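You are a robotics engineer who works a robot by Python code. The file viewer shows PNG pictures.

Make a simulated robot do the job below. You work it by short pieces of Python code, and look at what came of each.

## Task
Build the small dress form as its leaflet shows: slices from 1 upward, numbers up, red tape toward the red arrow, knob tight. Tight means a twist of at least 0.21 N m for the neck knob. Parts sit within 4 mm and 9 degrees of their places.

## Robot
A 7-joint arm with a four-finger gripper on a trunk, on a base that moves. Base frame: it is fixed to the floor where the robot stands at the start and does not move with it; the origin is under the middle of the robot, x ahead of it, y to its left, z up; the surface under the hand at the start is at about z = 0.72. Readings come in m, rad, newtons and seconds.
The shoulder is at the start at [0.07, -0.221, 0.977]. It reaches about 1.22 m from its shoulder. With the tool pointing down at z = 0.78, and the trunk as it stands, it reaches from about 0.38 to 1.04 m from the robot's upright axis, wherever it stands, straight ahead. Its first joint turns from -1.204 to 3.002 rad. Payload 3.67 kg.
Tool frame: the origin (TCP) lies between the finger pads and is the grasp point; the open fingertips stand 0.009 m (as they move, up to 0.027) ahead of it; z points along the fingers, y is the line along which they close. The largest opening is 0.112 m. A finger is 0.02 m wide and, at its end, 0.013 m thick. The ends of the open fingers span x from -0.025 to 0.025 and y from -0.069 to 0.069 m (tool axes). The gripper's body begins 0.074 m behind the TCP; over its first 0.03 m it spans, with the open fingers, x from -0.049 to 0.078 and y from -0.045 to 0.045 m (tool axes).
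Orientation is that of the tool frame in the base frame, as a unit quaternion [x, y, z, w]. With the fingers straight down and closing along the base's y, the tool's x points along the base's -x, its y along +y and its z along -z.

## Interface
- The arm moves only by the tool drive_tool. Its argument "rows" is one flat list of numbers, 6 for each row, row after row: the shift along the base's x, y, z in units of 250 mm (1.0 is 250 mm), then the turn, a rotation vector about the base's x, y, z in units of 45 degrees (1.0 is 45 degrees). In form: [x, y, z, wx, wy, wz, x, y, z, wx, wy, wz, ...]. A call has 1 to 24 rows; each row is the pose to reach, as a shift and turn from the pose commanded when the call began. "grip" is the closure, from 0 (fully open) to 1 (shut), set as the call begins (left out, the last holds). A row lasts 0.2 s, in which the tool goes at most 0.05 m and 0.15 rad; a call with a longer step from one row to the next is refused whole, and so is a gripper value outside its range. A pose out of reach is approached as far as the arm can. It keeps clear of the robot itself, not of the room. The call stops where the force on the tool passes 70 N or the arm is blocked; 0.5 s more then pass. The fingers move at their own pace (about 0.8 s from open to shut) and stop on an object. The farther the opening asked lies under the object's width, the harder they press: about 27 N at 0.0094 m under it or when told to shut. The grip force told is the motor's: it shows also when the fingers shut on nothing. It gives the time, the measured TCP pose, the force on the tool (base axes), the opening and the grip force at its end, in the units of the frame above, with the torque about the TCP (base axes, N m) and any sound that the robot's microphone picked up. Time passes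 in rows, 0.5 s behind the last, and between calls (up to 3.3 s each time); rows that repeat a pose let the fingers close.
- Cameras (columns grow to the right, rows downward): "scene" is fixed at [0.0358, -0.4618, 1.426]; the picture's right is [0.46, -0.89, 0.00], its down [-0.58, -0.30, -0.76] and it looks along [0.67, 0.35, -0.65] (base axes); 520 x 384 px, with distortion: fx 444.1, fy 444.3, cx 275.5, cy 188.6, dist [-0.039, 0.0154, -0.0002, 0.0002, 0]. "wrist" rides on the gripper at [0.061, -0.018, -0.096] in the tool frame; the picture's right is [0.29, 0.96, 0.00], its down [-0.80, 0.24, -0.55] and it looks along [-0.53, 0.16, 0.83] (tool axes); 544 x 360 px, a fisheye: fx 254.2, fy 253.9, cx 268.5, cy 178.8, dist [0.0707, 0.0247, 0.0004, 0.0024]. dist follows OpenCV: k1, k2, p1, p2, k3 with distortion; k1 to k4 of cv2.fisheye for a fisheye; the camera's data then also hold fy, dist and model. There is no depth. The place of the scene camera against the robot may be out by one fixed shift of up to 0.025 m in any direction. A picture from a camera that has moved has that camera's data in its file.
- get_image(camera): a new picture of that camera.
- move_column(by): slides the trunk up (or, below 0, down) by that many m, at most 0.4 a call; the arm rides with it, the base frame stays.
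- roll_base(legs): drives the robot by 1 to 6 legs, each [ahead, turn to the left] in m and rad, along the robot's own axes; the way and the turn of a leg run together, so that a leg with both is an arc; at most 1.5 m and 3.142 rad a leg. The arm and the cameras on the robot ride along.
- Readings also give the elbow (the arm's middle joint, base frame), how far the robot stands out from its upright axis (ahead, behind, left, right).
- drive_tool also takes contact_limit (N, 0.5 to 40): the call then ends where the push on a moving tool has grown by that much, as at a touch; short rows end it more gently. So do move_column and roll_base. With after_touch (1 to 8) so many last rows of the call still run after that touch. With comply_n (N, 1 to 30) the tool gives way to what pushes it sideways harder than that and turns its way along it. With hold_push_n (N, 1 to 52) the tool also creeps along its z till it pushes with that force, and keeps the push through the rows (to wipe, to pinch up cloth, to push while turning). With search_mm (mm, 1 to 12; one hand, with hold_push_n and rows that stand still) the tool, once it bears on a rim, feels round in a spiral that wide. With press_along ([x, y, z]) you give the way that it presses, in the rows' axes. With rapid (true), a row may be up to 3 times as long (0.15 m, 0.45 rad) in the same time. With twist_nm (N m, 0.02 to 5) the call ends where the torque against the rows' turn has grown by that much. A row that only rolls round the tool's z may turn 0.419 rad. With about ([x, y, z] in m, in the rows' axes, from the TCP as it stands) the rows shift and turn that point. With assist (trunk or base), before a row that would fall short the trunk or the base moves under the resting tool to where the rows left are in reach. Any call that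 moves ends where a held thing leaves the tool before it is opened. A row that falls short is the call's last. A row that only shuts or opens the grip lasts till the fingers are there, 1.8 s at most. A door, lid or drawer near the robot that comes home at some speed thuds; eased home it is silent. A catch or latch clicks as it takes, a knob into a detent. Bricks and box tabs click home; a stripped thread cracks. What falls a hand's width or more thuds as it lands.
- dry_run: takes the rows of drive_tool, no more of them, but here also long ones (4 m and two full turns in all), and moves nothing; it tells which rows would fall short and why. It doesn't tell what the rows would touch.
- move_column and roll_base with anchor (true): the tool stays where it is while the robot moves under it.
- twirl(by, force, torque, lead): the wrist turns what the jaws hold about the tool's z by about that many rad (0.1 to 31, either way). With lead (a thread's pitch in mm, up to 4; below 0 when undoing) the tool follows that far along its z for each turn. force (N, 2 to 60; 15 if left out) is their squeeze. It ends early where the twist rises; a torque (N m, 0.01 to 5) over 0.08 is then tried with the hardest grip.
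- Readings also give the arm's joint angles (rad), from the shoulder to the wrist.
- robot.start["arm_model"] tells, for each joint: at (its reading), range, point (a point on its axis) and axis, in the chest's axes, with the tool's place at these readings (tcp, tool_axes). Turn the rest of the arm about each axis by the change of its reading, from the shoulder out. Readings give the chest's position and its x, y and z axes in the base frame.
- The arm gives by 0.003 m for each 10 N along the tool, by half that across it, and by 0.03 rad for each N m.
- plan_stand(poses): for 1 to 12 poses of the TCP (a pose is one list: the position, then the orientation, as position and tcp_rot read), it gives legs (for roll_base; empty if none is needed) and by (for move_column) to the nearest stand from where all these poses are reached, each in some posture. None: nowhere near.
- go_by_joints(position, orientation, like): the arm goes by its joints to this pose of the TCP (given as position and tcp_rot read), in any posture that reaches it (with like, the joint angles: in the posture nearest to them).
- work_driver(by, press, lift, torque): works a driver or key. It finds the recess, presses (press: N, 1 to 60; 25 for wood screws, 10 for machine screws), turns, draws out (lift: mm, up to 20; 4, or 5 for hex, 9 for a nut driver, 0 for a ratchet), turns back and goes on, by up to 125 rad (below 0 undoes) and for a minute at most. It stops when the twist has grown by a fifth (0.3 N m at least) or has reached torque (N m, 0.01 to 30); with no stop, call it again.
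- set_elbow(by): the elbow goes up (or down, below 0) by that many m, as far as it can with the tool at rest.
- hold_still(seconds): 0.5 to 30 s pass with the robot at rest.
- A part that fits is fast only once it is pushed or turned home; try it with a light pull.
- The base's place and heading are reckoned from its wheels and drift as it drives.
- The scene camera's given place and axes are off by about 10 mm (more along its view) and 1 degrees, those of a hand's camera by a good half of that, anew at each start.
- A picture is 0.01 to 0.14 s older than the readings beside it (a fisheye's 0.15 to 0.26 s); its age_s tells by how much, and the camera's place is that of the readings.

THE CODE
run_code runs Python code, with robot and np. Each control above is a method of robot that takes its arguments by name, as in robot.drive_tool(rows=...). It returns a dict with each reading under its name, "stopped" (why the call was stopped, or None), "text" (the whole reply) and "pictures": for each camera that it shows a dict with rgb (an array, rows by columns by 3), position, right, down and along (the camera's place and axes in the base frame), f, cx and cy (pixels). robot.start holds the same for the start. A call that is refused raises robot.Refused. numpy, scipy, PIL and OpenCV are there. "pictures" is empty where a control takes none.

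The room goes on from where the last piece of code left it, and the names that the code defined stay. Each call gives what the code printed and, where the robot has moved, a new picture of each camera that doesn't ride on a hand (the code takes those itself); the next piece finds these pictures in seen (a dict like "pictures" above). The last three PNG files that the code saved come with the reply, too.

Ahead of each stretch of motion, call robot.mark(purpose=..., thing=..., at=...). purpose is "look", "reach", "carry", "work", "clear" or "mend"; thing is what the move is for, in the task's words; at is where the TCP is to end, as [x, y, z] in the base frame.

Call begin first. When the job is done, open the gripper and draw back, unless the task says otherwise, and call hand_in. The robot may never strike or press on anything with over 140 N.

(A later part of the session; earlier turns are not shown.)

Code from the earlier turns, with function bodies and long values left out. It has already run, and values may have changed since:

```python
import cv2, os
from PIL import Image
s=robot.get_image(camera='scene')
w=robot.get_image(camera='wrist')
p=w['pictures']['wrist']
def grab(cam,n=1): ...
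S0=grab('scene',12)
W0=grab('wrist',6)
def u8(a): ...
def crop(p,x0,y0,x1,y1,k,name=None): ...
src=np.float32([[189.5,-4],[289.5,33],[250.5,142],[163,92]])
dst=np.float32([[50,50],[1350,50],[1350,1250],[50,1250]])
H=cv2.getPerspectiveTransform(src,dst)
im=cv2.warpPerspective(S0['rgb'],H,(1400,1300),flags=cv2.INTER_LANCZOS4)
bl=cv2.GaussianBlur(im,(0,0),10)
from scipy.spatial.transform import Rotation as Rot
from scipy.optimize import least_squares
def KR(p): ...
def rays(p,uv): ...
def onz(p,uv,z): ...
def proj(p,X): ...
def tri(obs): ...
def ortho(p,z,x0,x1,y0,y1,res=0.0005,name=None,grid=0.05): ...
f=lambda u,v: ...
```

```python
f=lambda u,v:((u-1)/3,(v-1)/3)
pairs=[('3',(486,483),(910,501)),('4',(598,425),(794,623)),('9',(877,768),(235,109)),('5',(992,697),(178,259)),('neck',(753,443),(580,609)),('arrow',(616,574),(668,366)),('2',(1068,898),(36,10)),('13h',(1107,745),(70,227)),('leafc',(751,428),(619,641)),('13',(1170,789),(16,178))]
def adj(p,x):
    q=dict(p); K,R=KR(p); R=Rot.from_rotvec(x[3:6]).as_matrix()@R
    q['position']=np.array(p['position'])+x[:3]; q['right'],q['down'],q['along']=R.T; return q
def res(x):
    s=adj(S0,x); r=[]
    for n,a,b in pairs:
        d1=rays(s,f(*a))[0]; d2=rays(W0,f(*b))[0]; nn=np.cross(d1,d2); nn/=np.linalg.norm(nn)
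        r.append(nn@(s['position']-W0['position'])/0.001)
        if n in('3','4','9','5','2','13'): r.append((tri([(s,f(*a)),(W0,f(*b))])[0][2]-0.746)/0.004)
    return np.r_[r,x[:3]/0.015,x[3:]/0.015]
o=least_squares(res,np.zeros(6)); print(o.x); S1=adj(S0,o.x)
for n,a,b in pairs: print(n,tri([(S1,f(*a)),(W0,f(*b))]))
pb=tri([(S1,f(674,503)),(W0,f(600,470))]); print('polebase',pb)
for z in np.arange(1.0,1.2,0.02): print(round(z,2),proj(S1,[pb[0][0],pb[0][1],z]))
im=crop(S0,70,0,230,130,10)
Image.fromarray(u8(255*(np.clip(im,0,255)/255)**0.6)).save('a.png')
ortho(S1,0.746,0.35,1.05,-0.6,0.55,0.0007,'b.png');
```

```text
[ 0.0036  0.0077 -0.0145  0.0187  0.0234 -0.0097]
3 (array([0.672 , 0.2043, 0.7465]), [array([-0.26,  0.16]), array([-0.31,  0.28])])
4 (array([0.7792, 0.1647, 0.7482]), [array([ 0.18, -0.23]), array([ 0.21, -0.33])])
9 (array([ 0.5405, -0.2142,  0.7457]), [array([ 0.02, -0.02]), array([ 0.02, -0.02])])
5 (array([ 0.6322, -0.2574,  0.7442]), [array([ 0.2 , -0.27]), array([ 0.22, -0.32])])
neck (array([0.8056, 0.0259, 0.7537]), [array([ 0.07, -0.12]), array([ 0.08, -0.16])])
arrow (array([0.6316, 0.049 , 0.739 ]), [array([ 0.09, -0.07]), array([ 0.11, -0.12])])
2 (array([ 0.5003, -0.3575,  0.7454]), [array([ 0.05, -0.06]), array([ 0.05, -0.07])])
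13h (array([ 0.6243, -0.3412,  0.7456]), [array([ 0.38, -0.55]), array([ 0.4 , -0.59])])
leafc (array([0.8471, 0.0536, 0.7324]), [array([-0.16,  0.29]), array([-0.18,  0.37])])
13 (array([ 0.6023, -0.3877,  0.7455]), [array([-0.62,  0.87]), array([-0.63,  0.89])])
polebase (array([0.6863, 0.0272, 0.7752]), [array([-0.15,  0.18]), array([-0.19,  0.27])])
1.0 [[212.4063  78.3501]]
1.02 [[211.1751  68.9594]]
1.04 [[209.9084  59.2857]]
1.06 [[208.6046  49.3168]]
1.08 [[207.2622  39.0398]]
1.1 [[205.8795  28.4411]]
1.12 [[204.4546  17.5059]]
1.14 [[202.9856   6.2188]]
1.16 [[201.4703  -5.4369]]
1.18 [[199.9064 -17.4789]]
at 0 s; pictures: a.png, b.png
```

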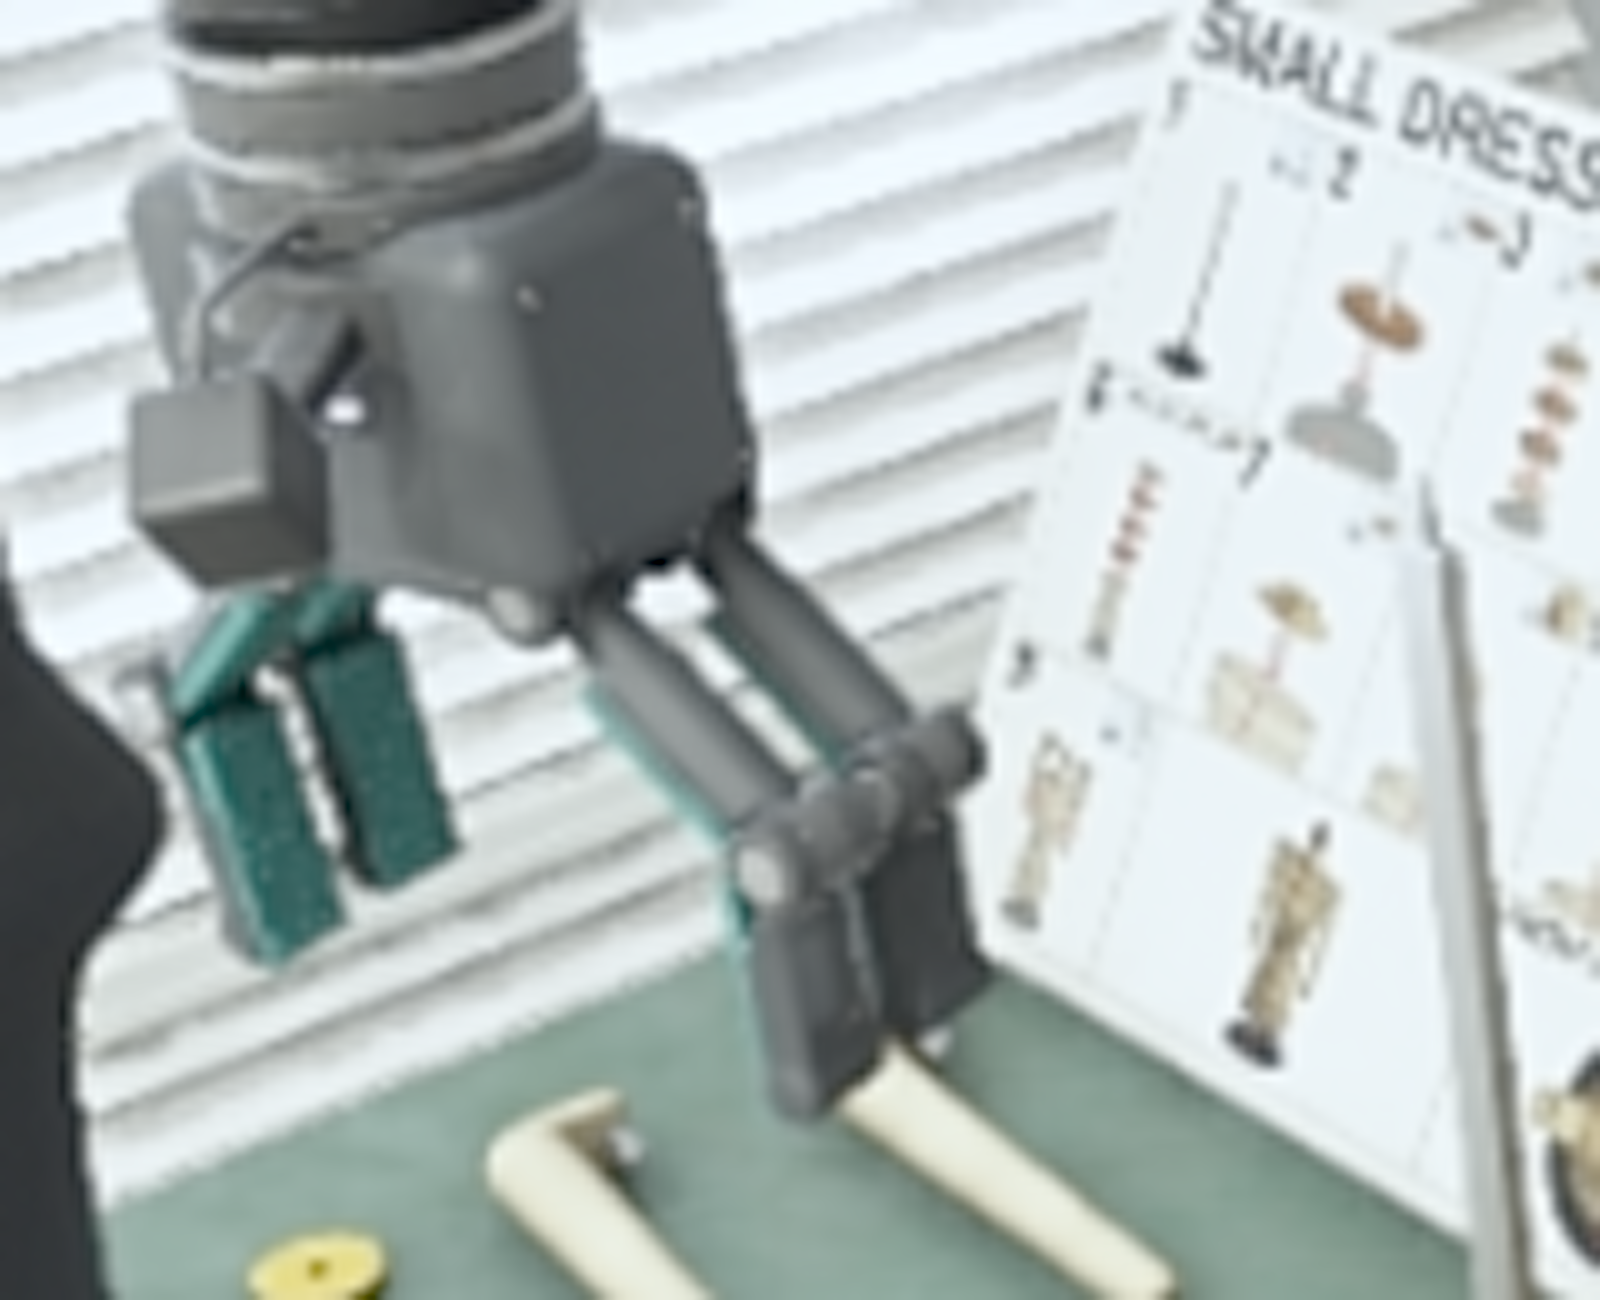

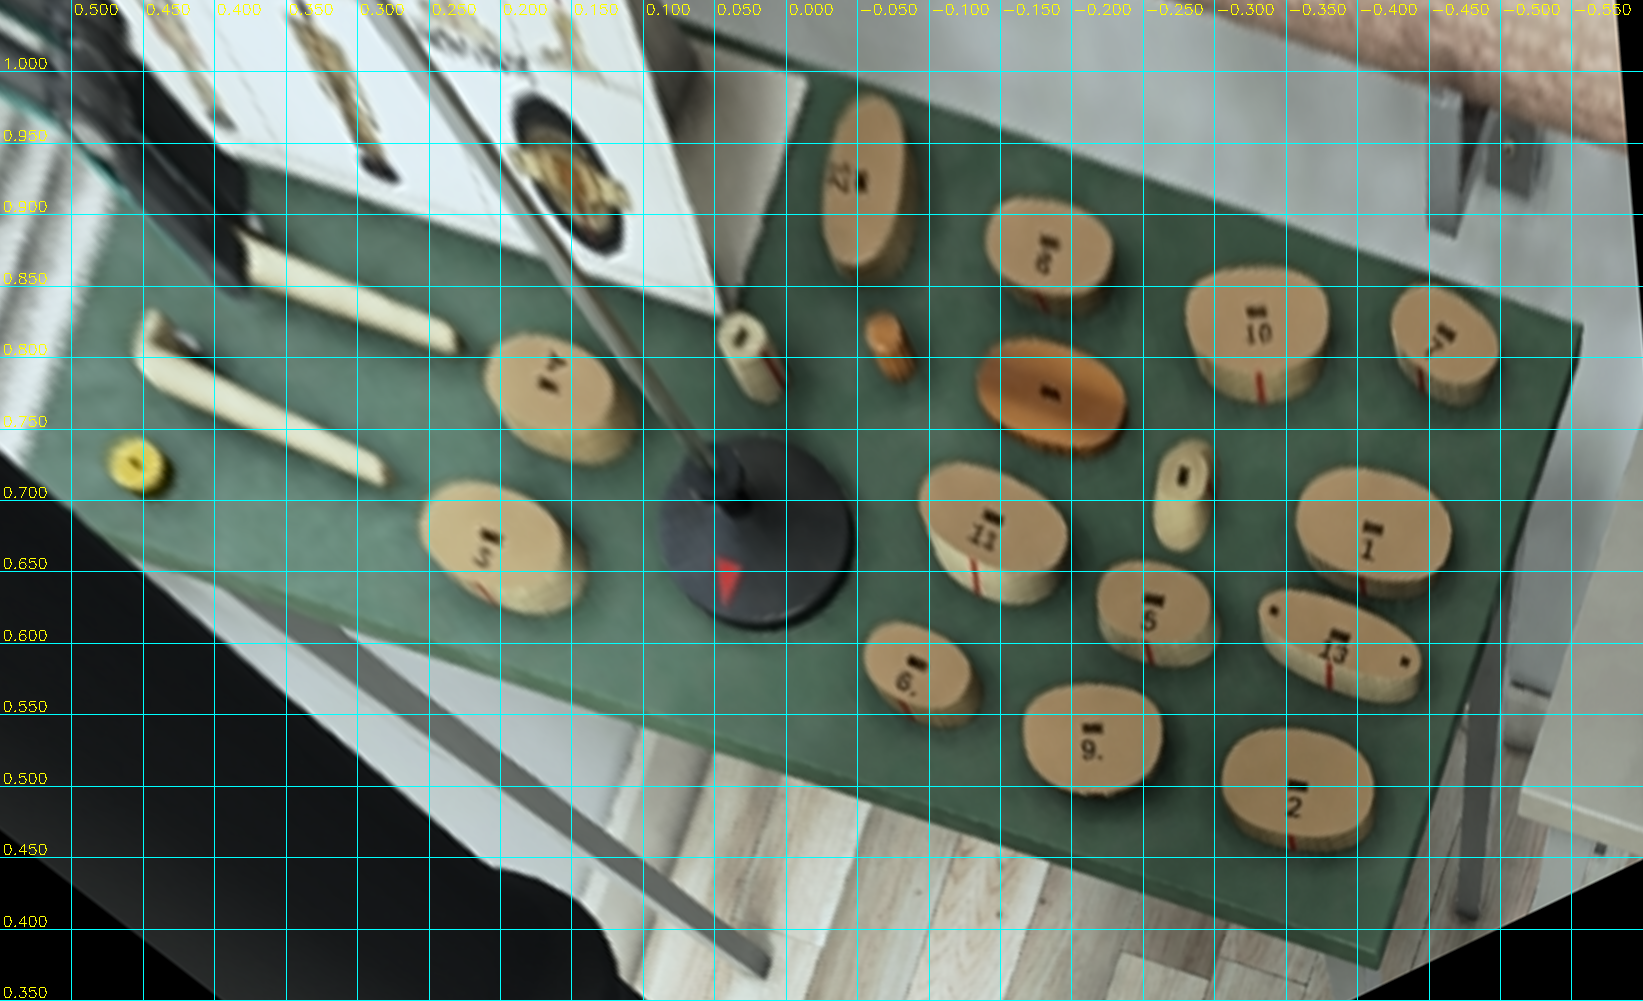

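```python
AM=robot.start['arm_model']
def fk(q,chest=np.array([0,0,0.977])):
    R=np.eye(3); t=np.zeros(3); pts=[]; axs=[]
    for i in range(7):
        p=np.array(AM['point'][i]); a=np.array(AM['axis'][i]); a=a/np.linalg.norm(a)
        pts.append(R@p+t+chest); axs.append(R@a)
        Ri=Rot.from_rotvec(a*(q[i]-AM['at'][i])).as_matrix()
        t=R@(p-Ri@p)+t; R=R@Ri
    return R@np.array(AM['tcp'])+t+chest, R@np.array(AM['tool_axes']).T, np.array(pts), np.array(axs)
def ori(hd,tl):
    hd=np.radians(hd); tl=np.radians(tl); h=np.array([np.cos(hd),np.sin(hd),0]); up=np.array([0,0,1.])
    z=np.sin(tl)*h-np.cos(tl)*up; x=np.cos(tl)*h+np.sin(tl)*up
    return np.array([x,np.cross(z,x),z]).T
def hv(hd): return np.array([np.cos(np.radians(hd)),np.sin(np.radians(hd)),0])
UP=np.array([0,0,1.])
CMD={'p':np.array([0.528,0.099,1.037]),'R':ori(180,0),'hd':180.,'tl':0.}
LAST=robot.start
from scipy.interpolate import PchipInterpolator
def path(wps,vmax=0.04,wmax=0.125,start=None,ease=True):
    # waypoints: (pos, heading, tilt); smooth flowing path, returns list of poses
    s0=start or (CMD['p'],CMD['hd'],CMD['tl'])
    A=np.array([np.r_[w[0],w[1],w[2]] for w in [s0]+list(wps)],float)
    d=np.diff(A,axis=0); L=np.maximum(np.linalg.norm(d[:,:3],axis=1)/vmax,np.radians(np.hypot(d[:,3],d[:,4]))/wmax)+1e-6
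    u=np.r_[0,np.cumsum(L)]; F=PchipInterpolator(u,A,axis=0); uu=np.linspace(0,u[-1],600); B=F(uu); d=np.diff(B,axis=0)
    s=np.r_[0,np.cumsum(np.maximum(np.linalg.norm(d[:,:3],axis=1)/vmax,np.radians(np.hypot(d[:,3],d[:,4]))/wmax)+1e-9)]
    n=int(np.ceil(s[-1]+(1.0 if ease and s[-1]>0.6 else 0))); n=max(n,1)
    w=np.ones(n)
    if ease and n>2: w[0]=w[-1]=0.5
    c=np.cumsum(w)/w.sum()*s[-1]
    return [(b[:3],b[3],b[4]) for b in F(np.interp(c,s,uu))]
def rows_of(poses,p0=None,R0=None):
    p0=CMD['p'] if p0 is None else p0; R0=CMD['R'] if R0 is None else R0; out=[]
    for p,hd,tl in poses:
        out+=list((np.array(p)-p0)/0.25)+list(Rot.from_matrix(ori(hd,tl)@R0.T).as_rotvec()/(np.pi/4))
    return [float(v) for v in out]
def hdtl(R):
    y=R[:,1]; hd=np.degrees(np.arctan2(y[1],y[0]))+90; h=hv(hd)
    return hd,np.degrees(np.arctan2(R[:,2]@h,-R[2,2]))
def show(r):
    R=Rot.from_quat(r['tcp_rot']).as_matrix(); hd,tl=hdtl(R)
    print('t',r['time_s'],'stop',r['stopped'],'p',np.array(r['position']),'err',np.round((np.array(r['position'])-CMD['p'])*1000,1),'hd %.2f tl %.2f roll %.2f'%(hd,tl,np.degrees(R[2,1])),'F',r['force'],'T',r['torque'],'w',r['width'],'gf',r['gripper_force'])
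    print('   q',r['joint angles'],'elbow',r['elbow'],'chest z',r['chest position'][2],{k:v for k,v in r.items() if k not in robot.start})
def run(poses,grip=None,quiet=False,**kw):
    global LAST
    while poses:
        k=len(poses)
        if k>24: k=int(np.ceil(k/np.ceil(k/24)))
        while k>1 and any(np.linalg.norm(Rot.from_matrix(ori(h,t)@CMD['R'].T).as_rotvec())>3.0 for _,h,t in poses[:k]): k-=1
        ch,poses=poses[:k],poses[k:]
        a=dict(rows=rows_of(ch),**kw)
        if grip is not None: a['grip']=float(grip)
        r=robot.drive_tool(**a); LAST=r
        p,hd,tl=ch[-1]; CMD.update(p=np.array(p,float),R=ori(hd,tl),hd=hd,tl=tl)
        if r['stopped']:
            print('STOPPED',r['text']); sync(r); break
    if not quiet: show(r)
    return r
def sync(r):
    R=Rot.from_quat(r['tcp_rot']).as_matrix(); hd,tl=hdtl(R); hd+=360*round((CMD['hd']-hd)/360)
    CMD.update(p=np.array(r['position']),R=R,hd=hd,tl=tl)
def dry(wps):
    r=robot.dry_run(rows=rows_of(wps)); print(r['text']); return r
print(fk(robot.start['joint angles'])[:2], hdtl(ori(74,50)))
A=(np.array([0.59,0.06,1.11]),135,20); B=(np.array([0.665,-0.025,1.115]),74,50); C=(np.array([0.745,-0.19,0.92]),74,50); D=(np.array([0.755,-0.175,0.76]),74,50)
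print(len(path([A,B,C,D])))
dry([A,B,C,D,(np.array([0.68,-0.42,0.76]),80,50),(np.array([0.5,-0.36,0.76]),88,50),(np.array([0.81,-0.46,0.76]),60,50),(np.array([0.68,0.025,1.1]),74,50),(np.array([0.68,0.025,0.8]),74,50)])
dry([(np.array([0.55,0.2,1.05]),220,30),(np.array([0.67,0.2,0.76]),250,50),(np.array([0.68,0.025,1.1]),254,50),(np.array([0.68,0.025,0.83]),254,50),(np.array([0.78,0.165,0.76]),250,50)])
```

```text
(array([0.529 , 0.0984, 1.0369]), array([[-1.    , -0.0006,  0.001 ],
       [-0.0006,  1.    ,  0.0002],
       [-0.001 ,  0.0002, -1.    ]])) (np.float64(74.0), np.float64(50.0))
29
every row is in reach
every row is in reach
at 0 s; pictures: scene
```

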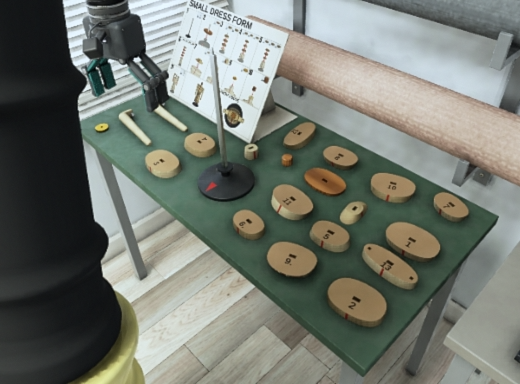

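```python
VIEWS={}
def view(name,n=4,k=3,save=True):
    p=grab('wrist',n); p['tcp']=np.array(LAST['position']); p['Rt']=Rot.from_quat(LAST['tcp_rot']).as_matrix()
    p['cp']=CMD['p'].copy(); p['cR']=CMD['R'].copy(); p['q']=LAST['joint angles']; p['w']=LAST['width']; VIEWS[name]=p
    if save: crop(p,0,0,544,360,k,name+'.png')
    return p
W0.update(tcp=np.array(robot.start['position']),Rt=ori(180,0),cp=CMD['p'].copy(),cR=CMD['R'].copy(),q=robot.start['joint angles'],w=0.112); VIEWS['w0']=W0
robot.mark(purpose='reach',thing='wooden base plate',at=[0.755,-0.175,0.75])
A=(np.array([0.615,0.05,1.115]),130,25); B=(np.array([0.672,-0.015,1.12]),74,50)
run(path([A])); view('vA')
run(path([B])); view('vB')
for k,p in VIEWS.items():
    print(k,p['Rt'].T@(p['position']-p['tcp']),p['cR'].T@(p['position']-p['cp']),Rot.from_matrix(p['Rt'].T@KR(p)[1]).as_rotvec(),Rot.from_matrix(p['cR'].T@KR(p)[1]).as_rotvec())
```

```text
t 2.3 stop None p [0.6161 0.049  1.1153] err [ 1.1 -1.   0.3] hd 129.80 tl 24.91 roll 0.07 F [0.1, 0.0, -0.2] T [0.01, 0.04, -0.01] w 0.1119 gf 0.0
   q [2.786, 0.113, 0.52, 1.684, 0.164, -1.297, 1.3] elbow [0.2791, -0.2606, 1.4529] chest z 0.9772 {"joints allow a turn about the tool's z of": [1.571, -5.411]}
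t 4.7 stop None p [ 0.6724 -0.0164  1.1197] err [ 0.4 -1.4 -0.3] hd 74.29 tl 50.17 roll 0.01 F [0.1, 0.2, 0.5] T [0.02, 0.0, 0.0] w 0.1119 gf 0.1
   q [2.894, 0.309, 0.34, 1.941, 0.621, -0.709, 1.628] elbow [0.2255, -0.3677, 1.4545] chest z 0.9772 {"joints allow a turn about the tool's z of": [1.571, -5.934]}
w0 [ 0.0603 -0.0202 -0.0968] [ 0.0606 -0.0203 -0.0966] [-0.5045 -0.3739  1.2399] [-0.5045 -0.3739  1.2399]
vA [ 0.0599 -0.0196 -0.0966] [ 0.0589 -0.0195 -0.0973] [-0.5008 -0.3726  1.2395] [-0.5036 -0.3732  1.2425]
vB [ 0.0599 -0.0186 -0.0975] [ 0.0586 -0.0177 -0.0985] [-0.506  -0.3767  1.2417] [-0.5013 -0.3756  1.2381]
at 5 s; pictures: scene, vA.png, vB.png
```

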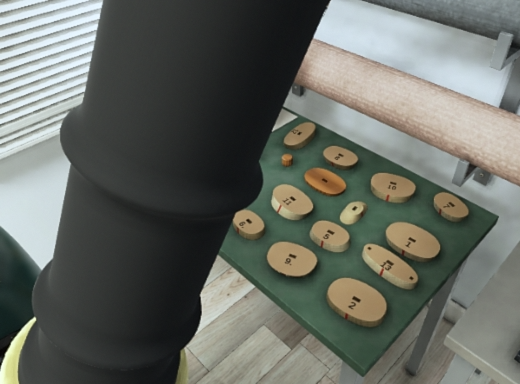

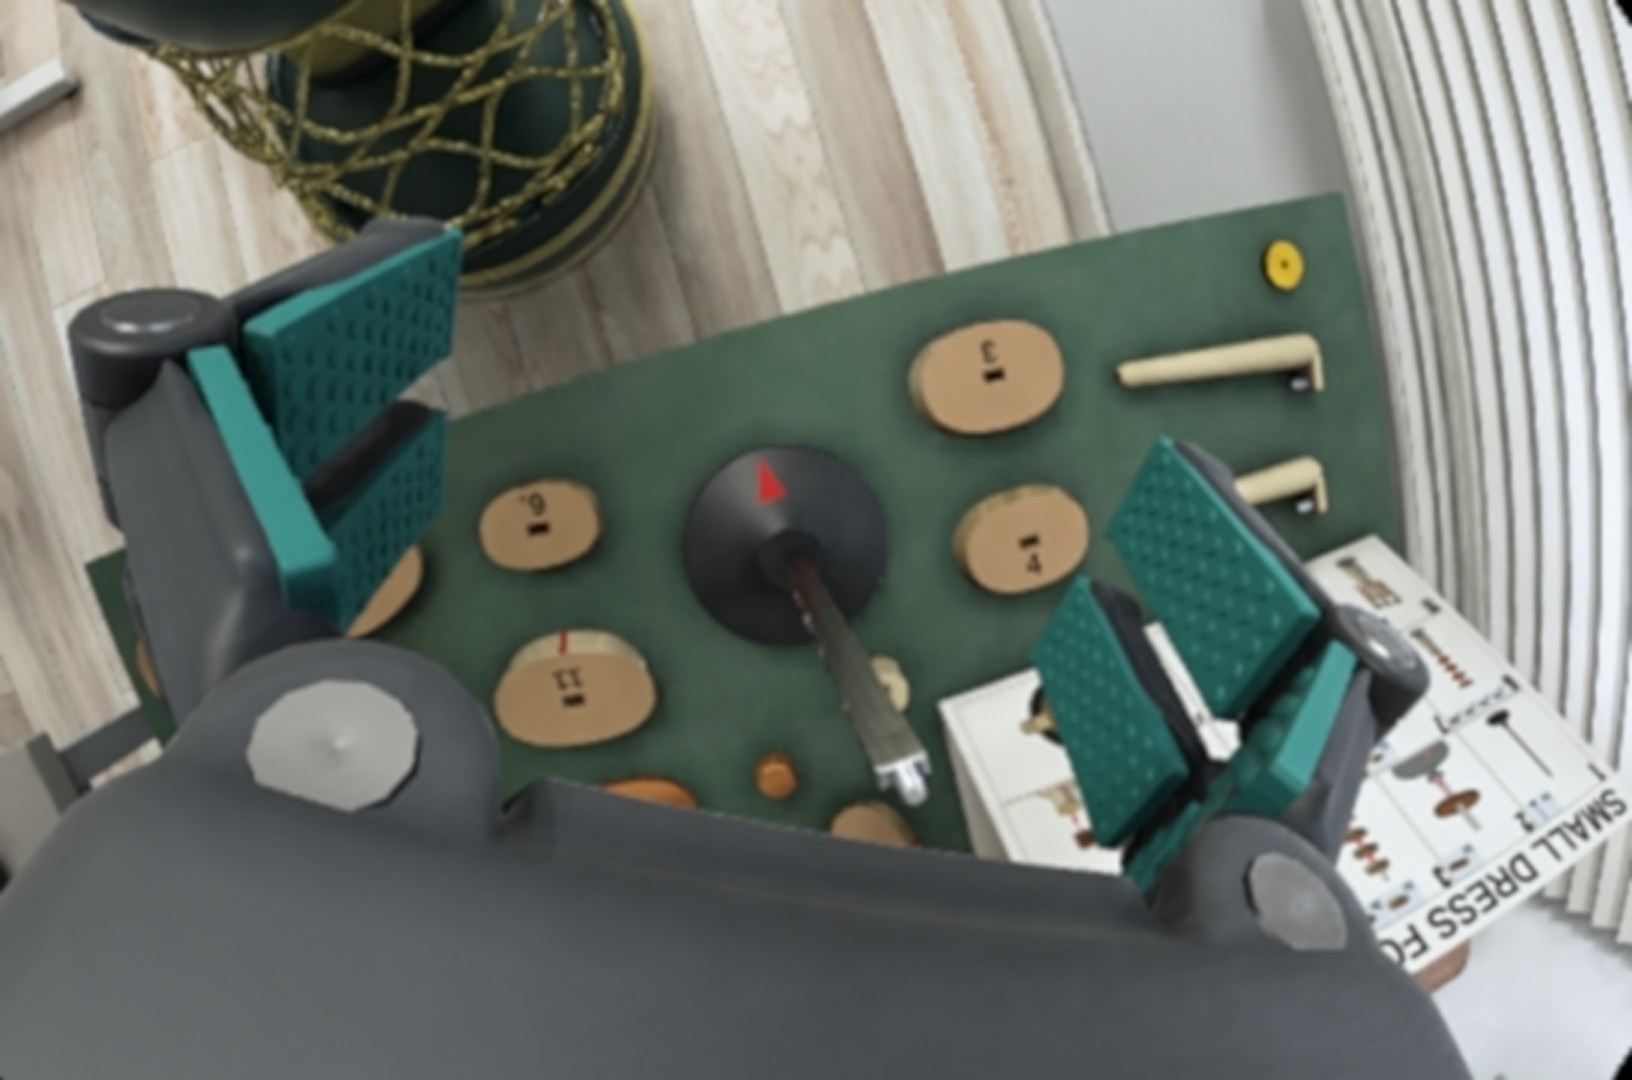

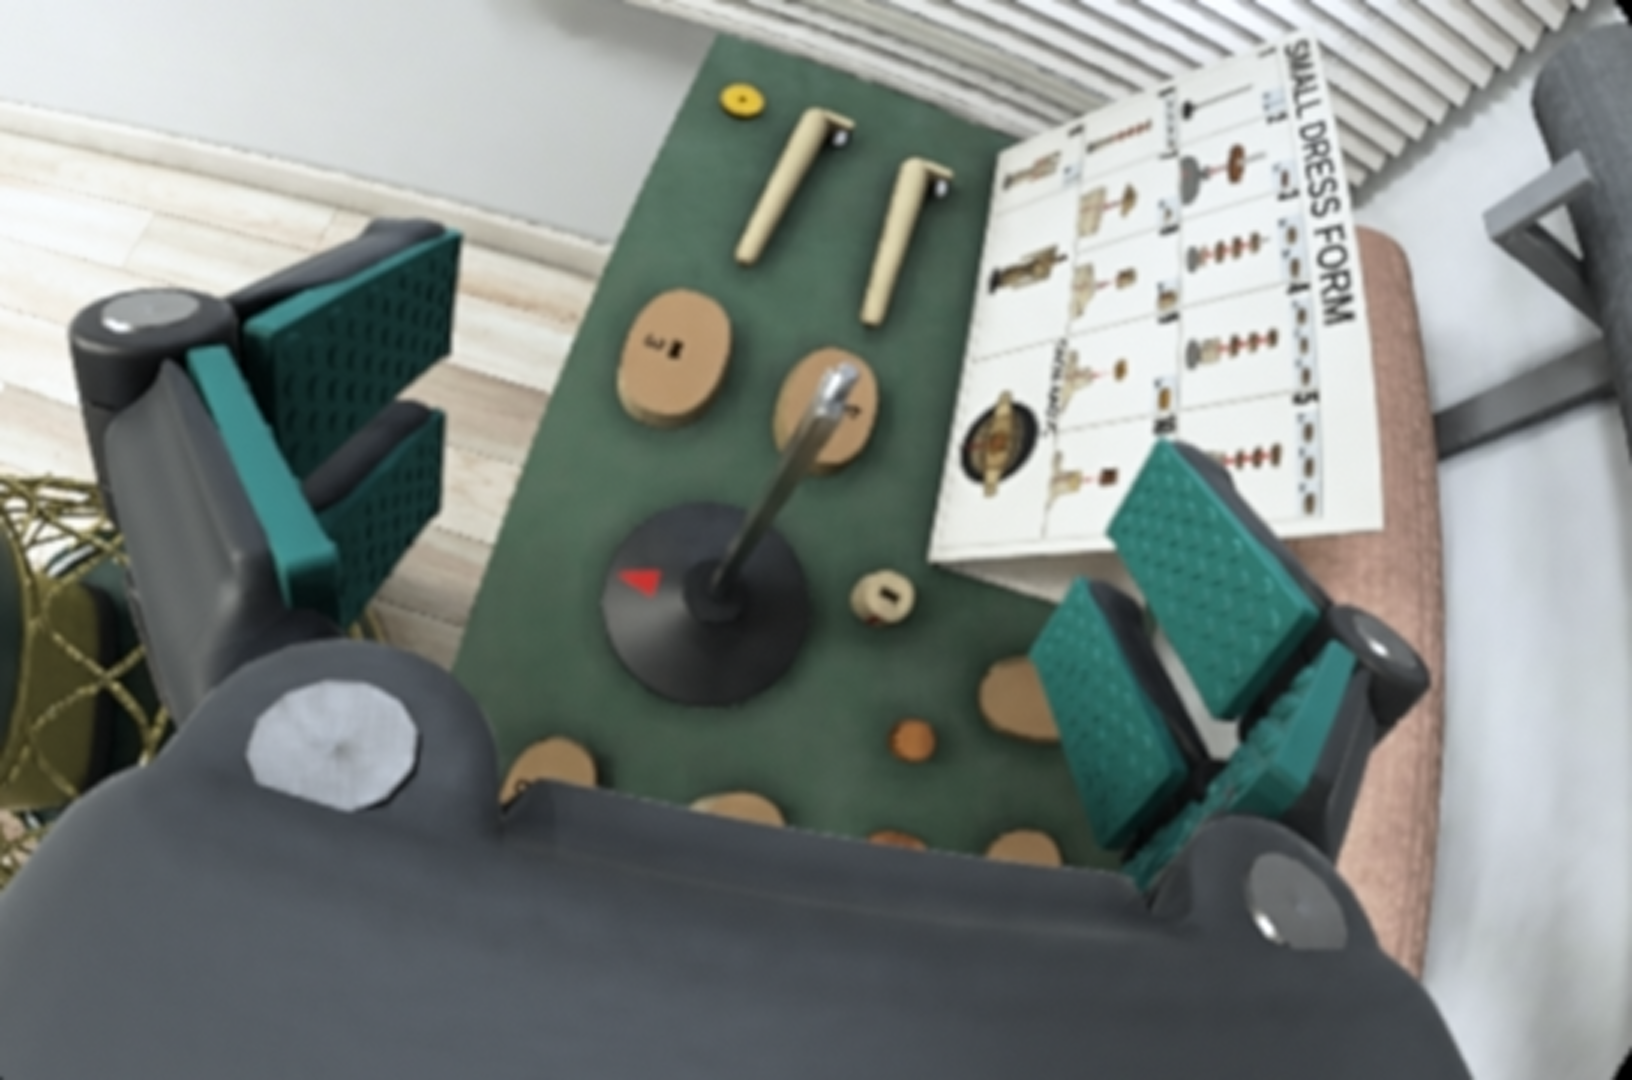

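```python
vB=VIEWS['vB']; vA=VIEWS['vA']
BL=tri([(S1,f(751,428)),(W0,f(619,641)),(vA,f(941,702)),(vB,f(930,561))]); print(BL)
TR=tri([(S1,f(868,100)),(vB,f(1383,528))]); print(TR)
TL=tri([(vA,f(1375,535)),(vB,f(1000,153)),(W0,f(1023,829))]); print(TL)
o=BL[0]; ex=TL[0]-o; ey=TR[0]-o
a,b=np.meshgrid(np.linspace(1.03,-0.03,1600),np.linspace(1.03,-0.03,1100))
uv=proj(vB,o+a.reshape(-1,1)*ex+b.reshape(-1,1)*ey).astype(np.float32)
im=cv2.remap(vB['rgb'],uv[:,0].reshape(a.shape),uv[:,1].reshape(a.shape),cv2.INTER_LANCZOS4)
Image.fromarray(u8(im+0.8*(im-cv2.GaussianBlur(im,(0,0),8)))).save('leaf.png')
Image.fromarray(u8(np.hstack([crop(vA,280,230,325,275,16),crop(vB,255,112,300,157,16)]))).save('a.png')
crop(vB,230,20,330,120,12,'b.png');
```

```text
(array([0.8558, 0.0584, 0.7263]), [array([0.03, 0.  ]), array([1.96, 1.85]), array([-0.18,  0.52]), array([-1.4 ,  2.07])])
(array([1.0189, 0.018 , 0.9704]), [array([ 0.86, -1.01]), array([-1.96, -0.56])])
(array([0.9925, 0.4569, 0.724 ]), [array([-0.42,  0.23]), array([-0.6 ,  1.92]), array([1.72, 1.77])])
at 5 s; pictures: leaf.png, a.png, b.png
```

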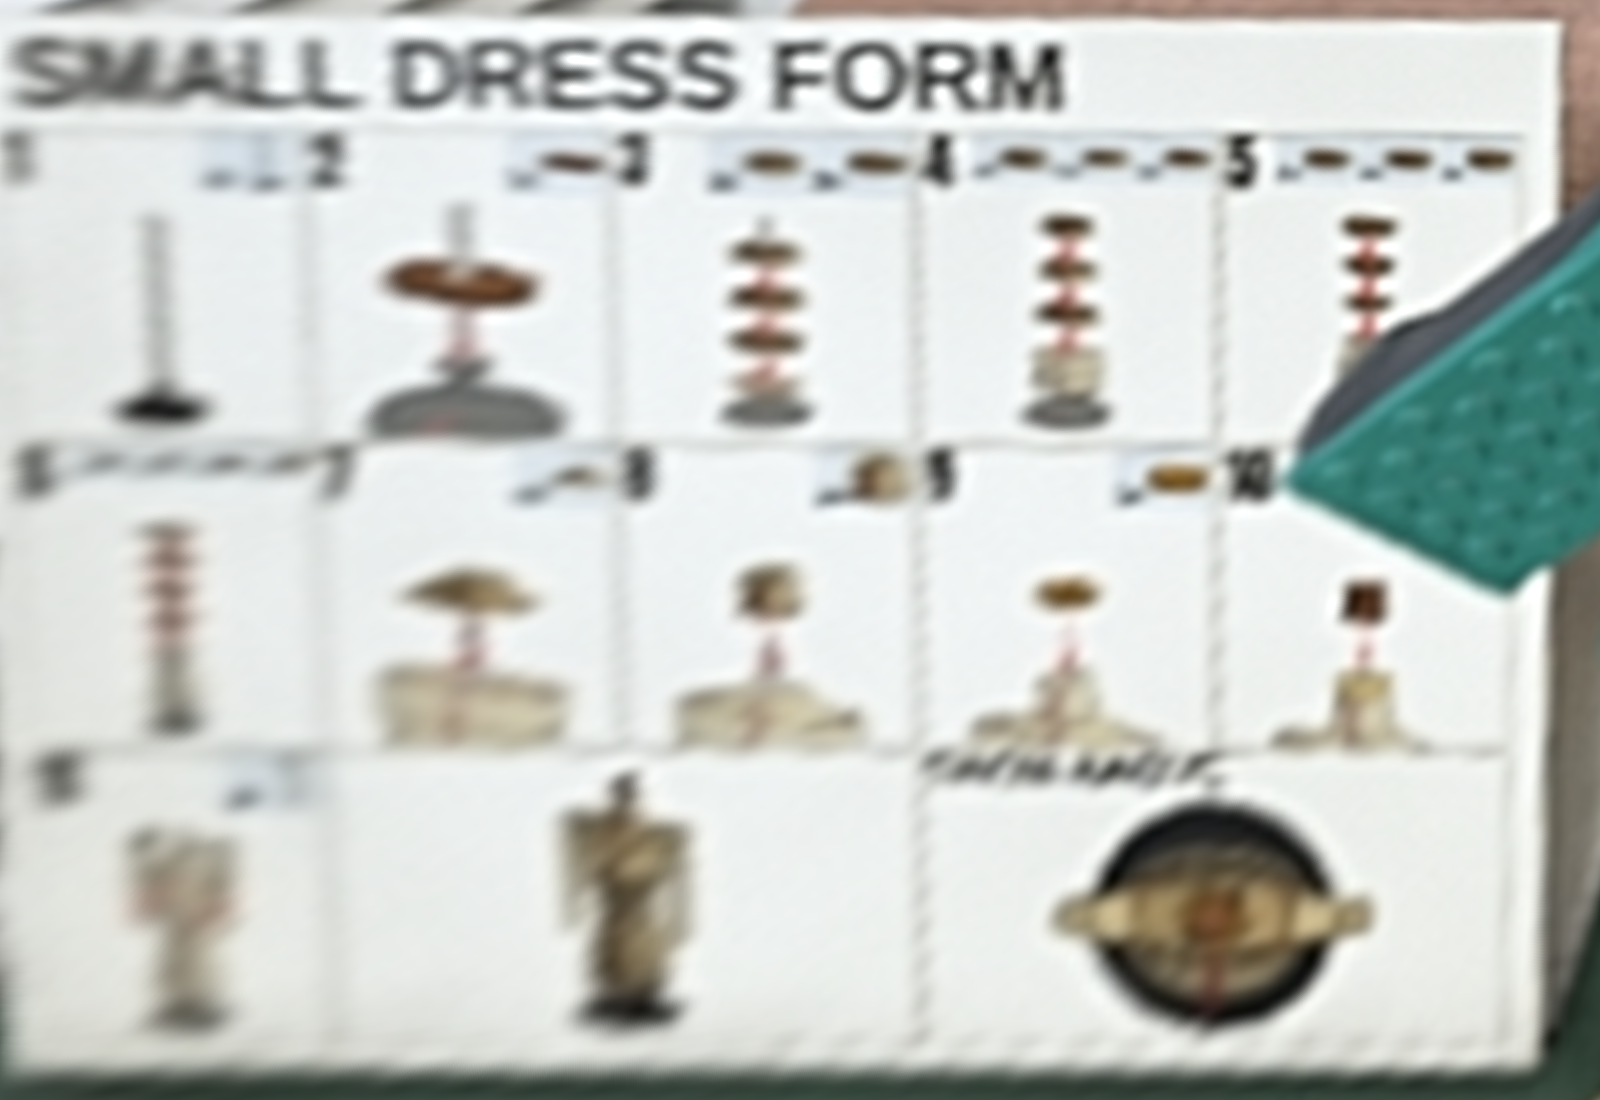

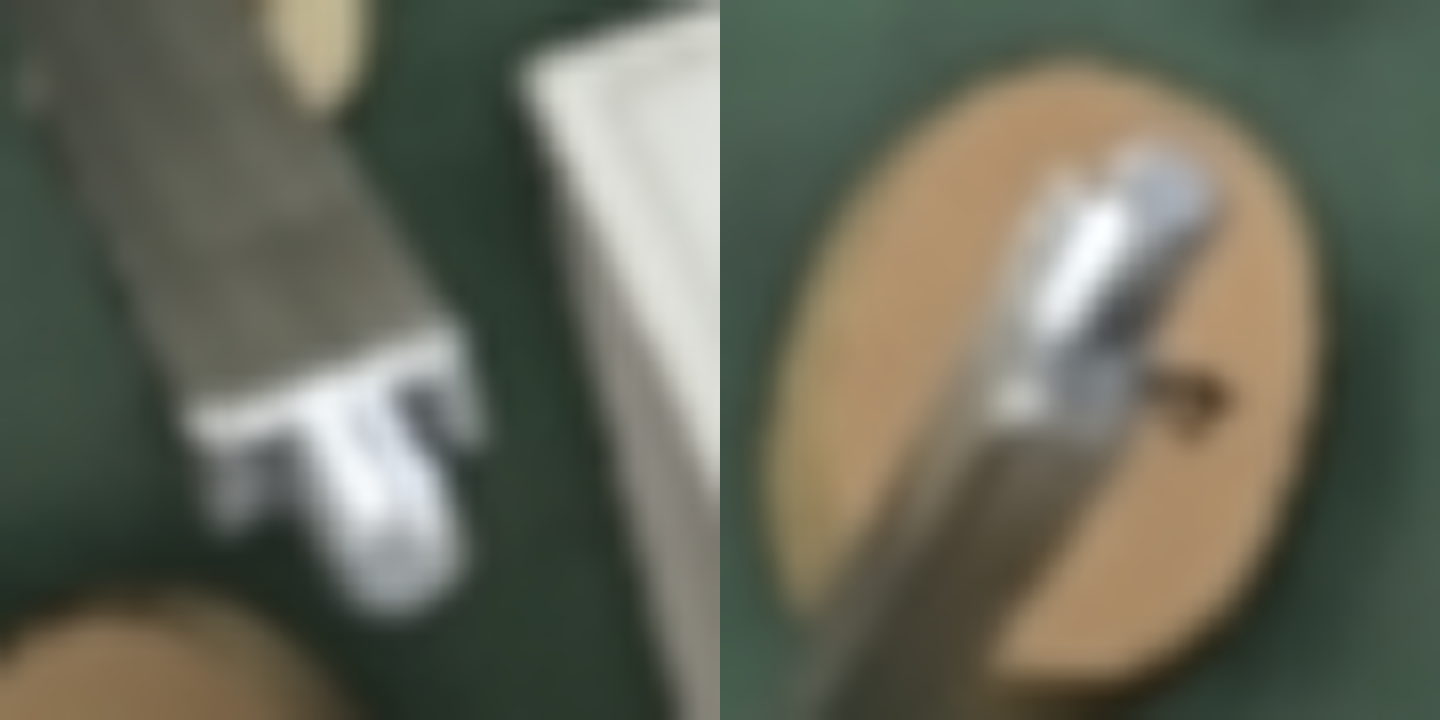

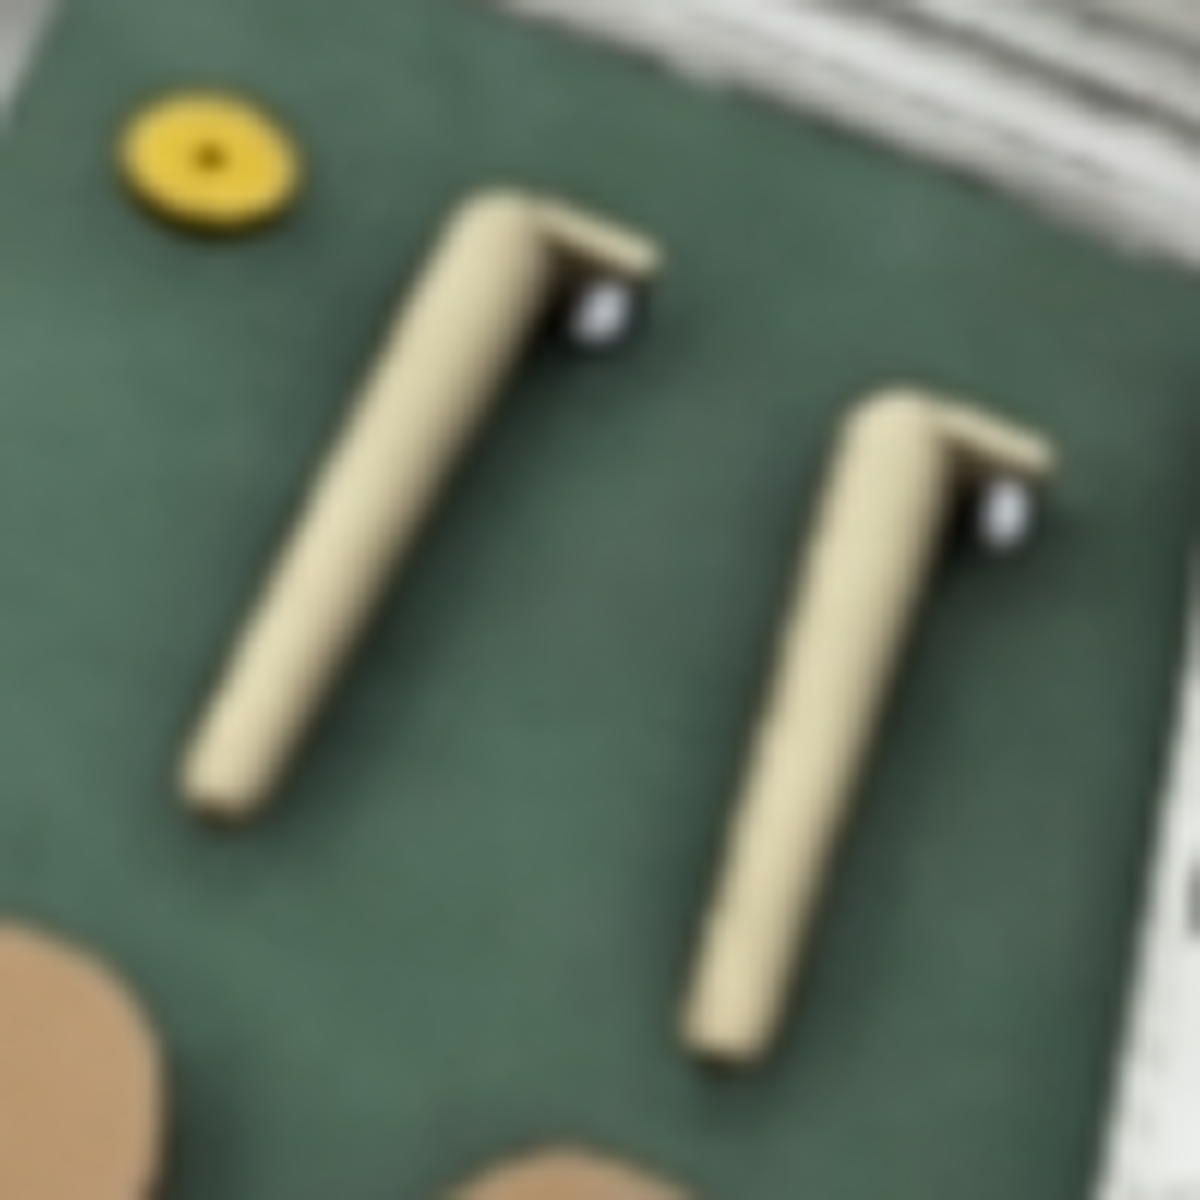

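```python
run(path([(np.array([0.715,-0.17,1.04]),74,42)])); view('vC')
run(path([(np.array([0.755,-0.20,0.87]),74,50)])); view('vD')
```

```text
t 6.3 stop None p [ 0.7143 -0.1724  1.0411] err [-0.7 -2.4  1.1] hd 73.68 tl 41.96 roll 0.10 F [0.1, 0.4, -0.4] T [0.03, 0.02, 0.0] w 0.1119 gf 0.1
   q [2.822, 0.374, 0.122, 1.873, 0.435, -0.824, 1.541] elbow [0.2567, -0.4054, 1.4286] chest z 0.9763 {"joints allow a turn about the tool's z of": [1.92, -5.585]}
t 8.0 stop None p [ 0.7542 -0.2015  0.8695] err [-0.8 -1.5 -0.5] hd 73.88 tl 49.76 roll -0.03 F [0.6, 0.4, 0.3] T [0.0, 0.0, -0.05] w 0.1119 gf 0.1
   q [2.512, 0.597, 0.22, 1.868, 0.449, -0.627, 1.285] elbow [0.3539, -0.5072, 1.3103] chest z 0.9769 {"joints allow a turn about the tool's z of": [2.269, -5.411]}
at 8 s; pictures: scene, vC.png, vD.png
```

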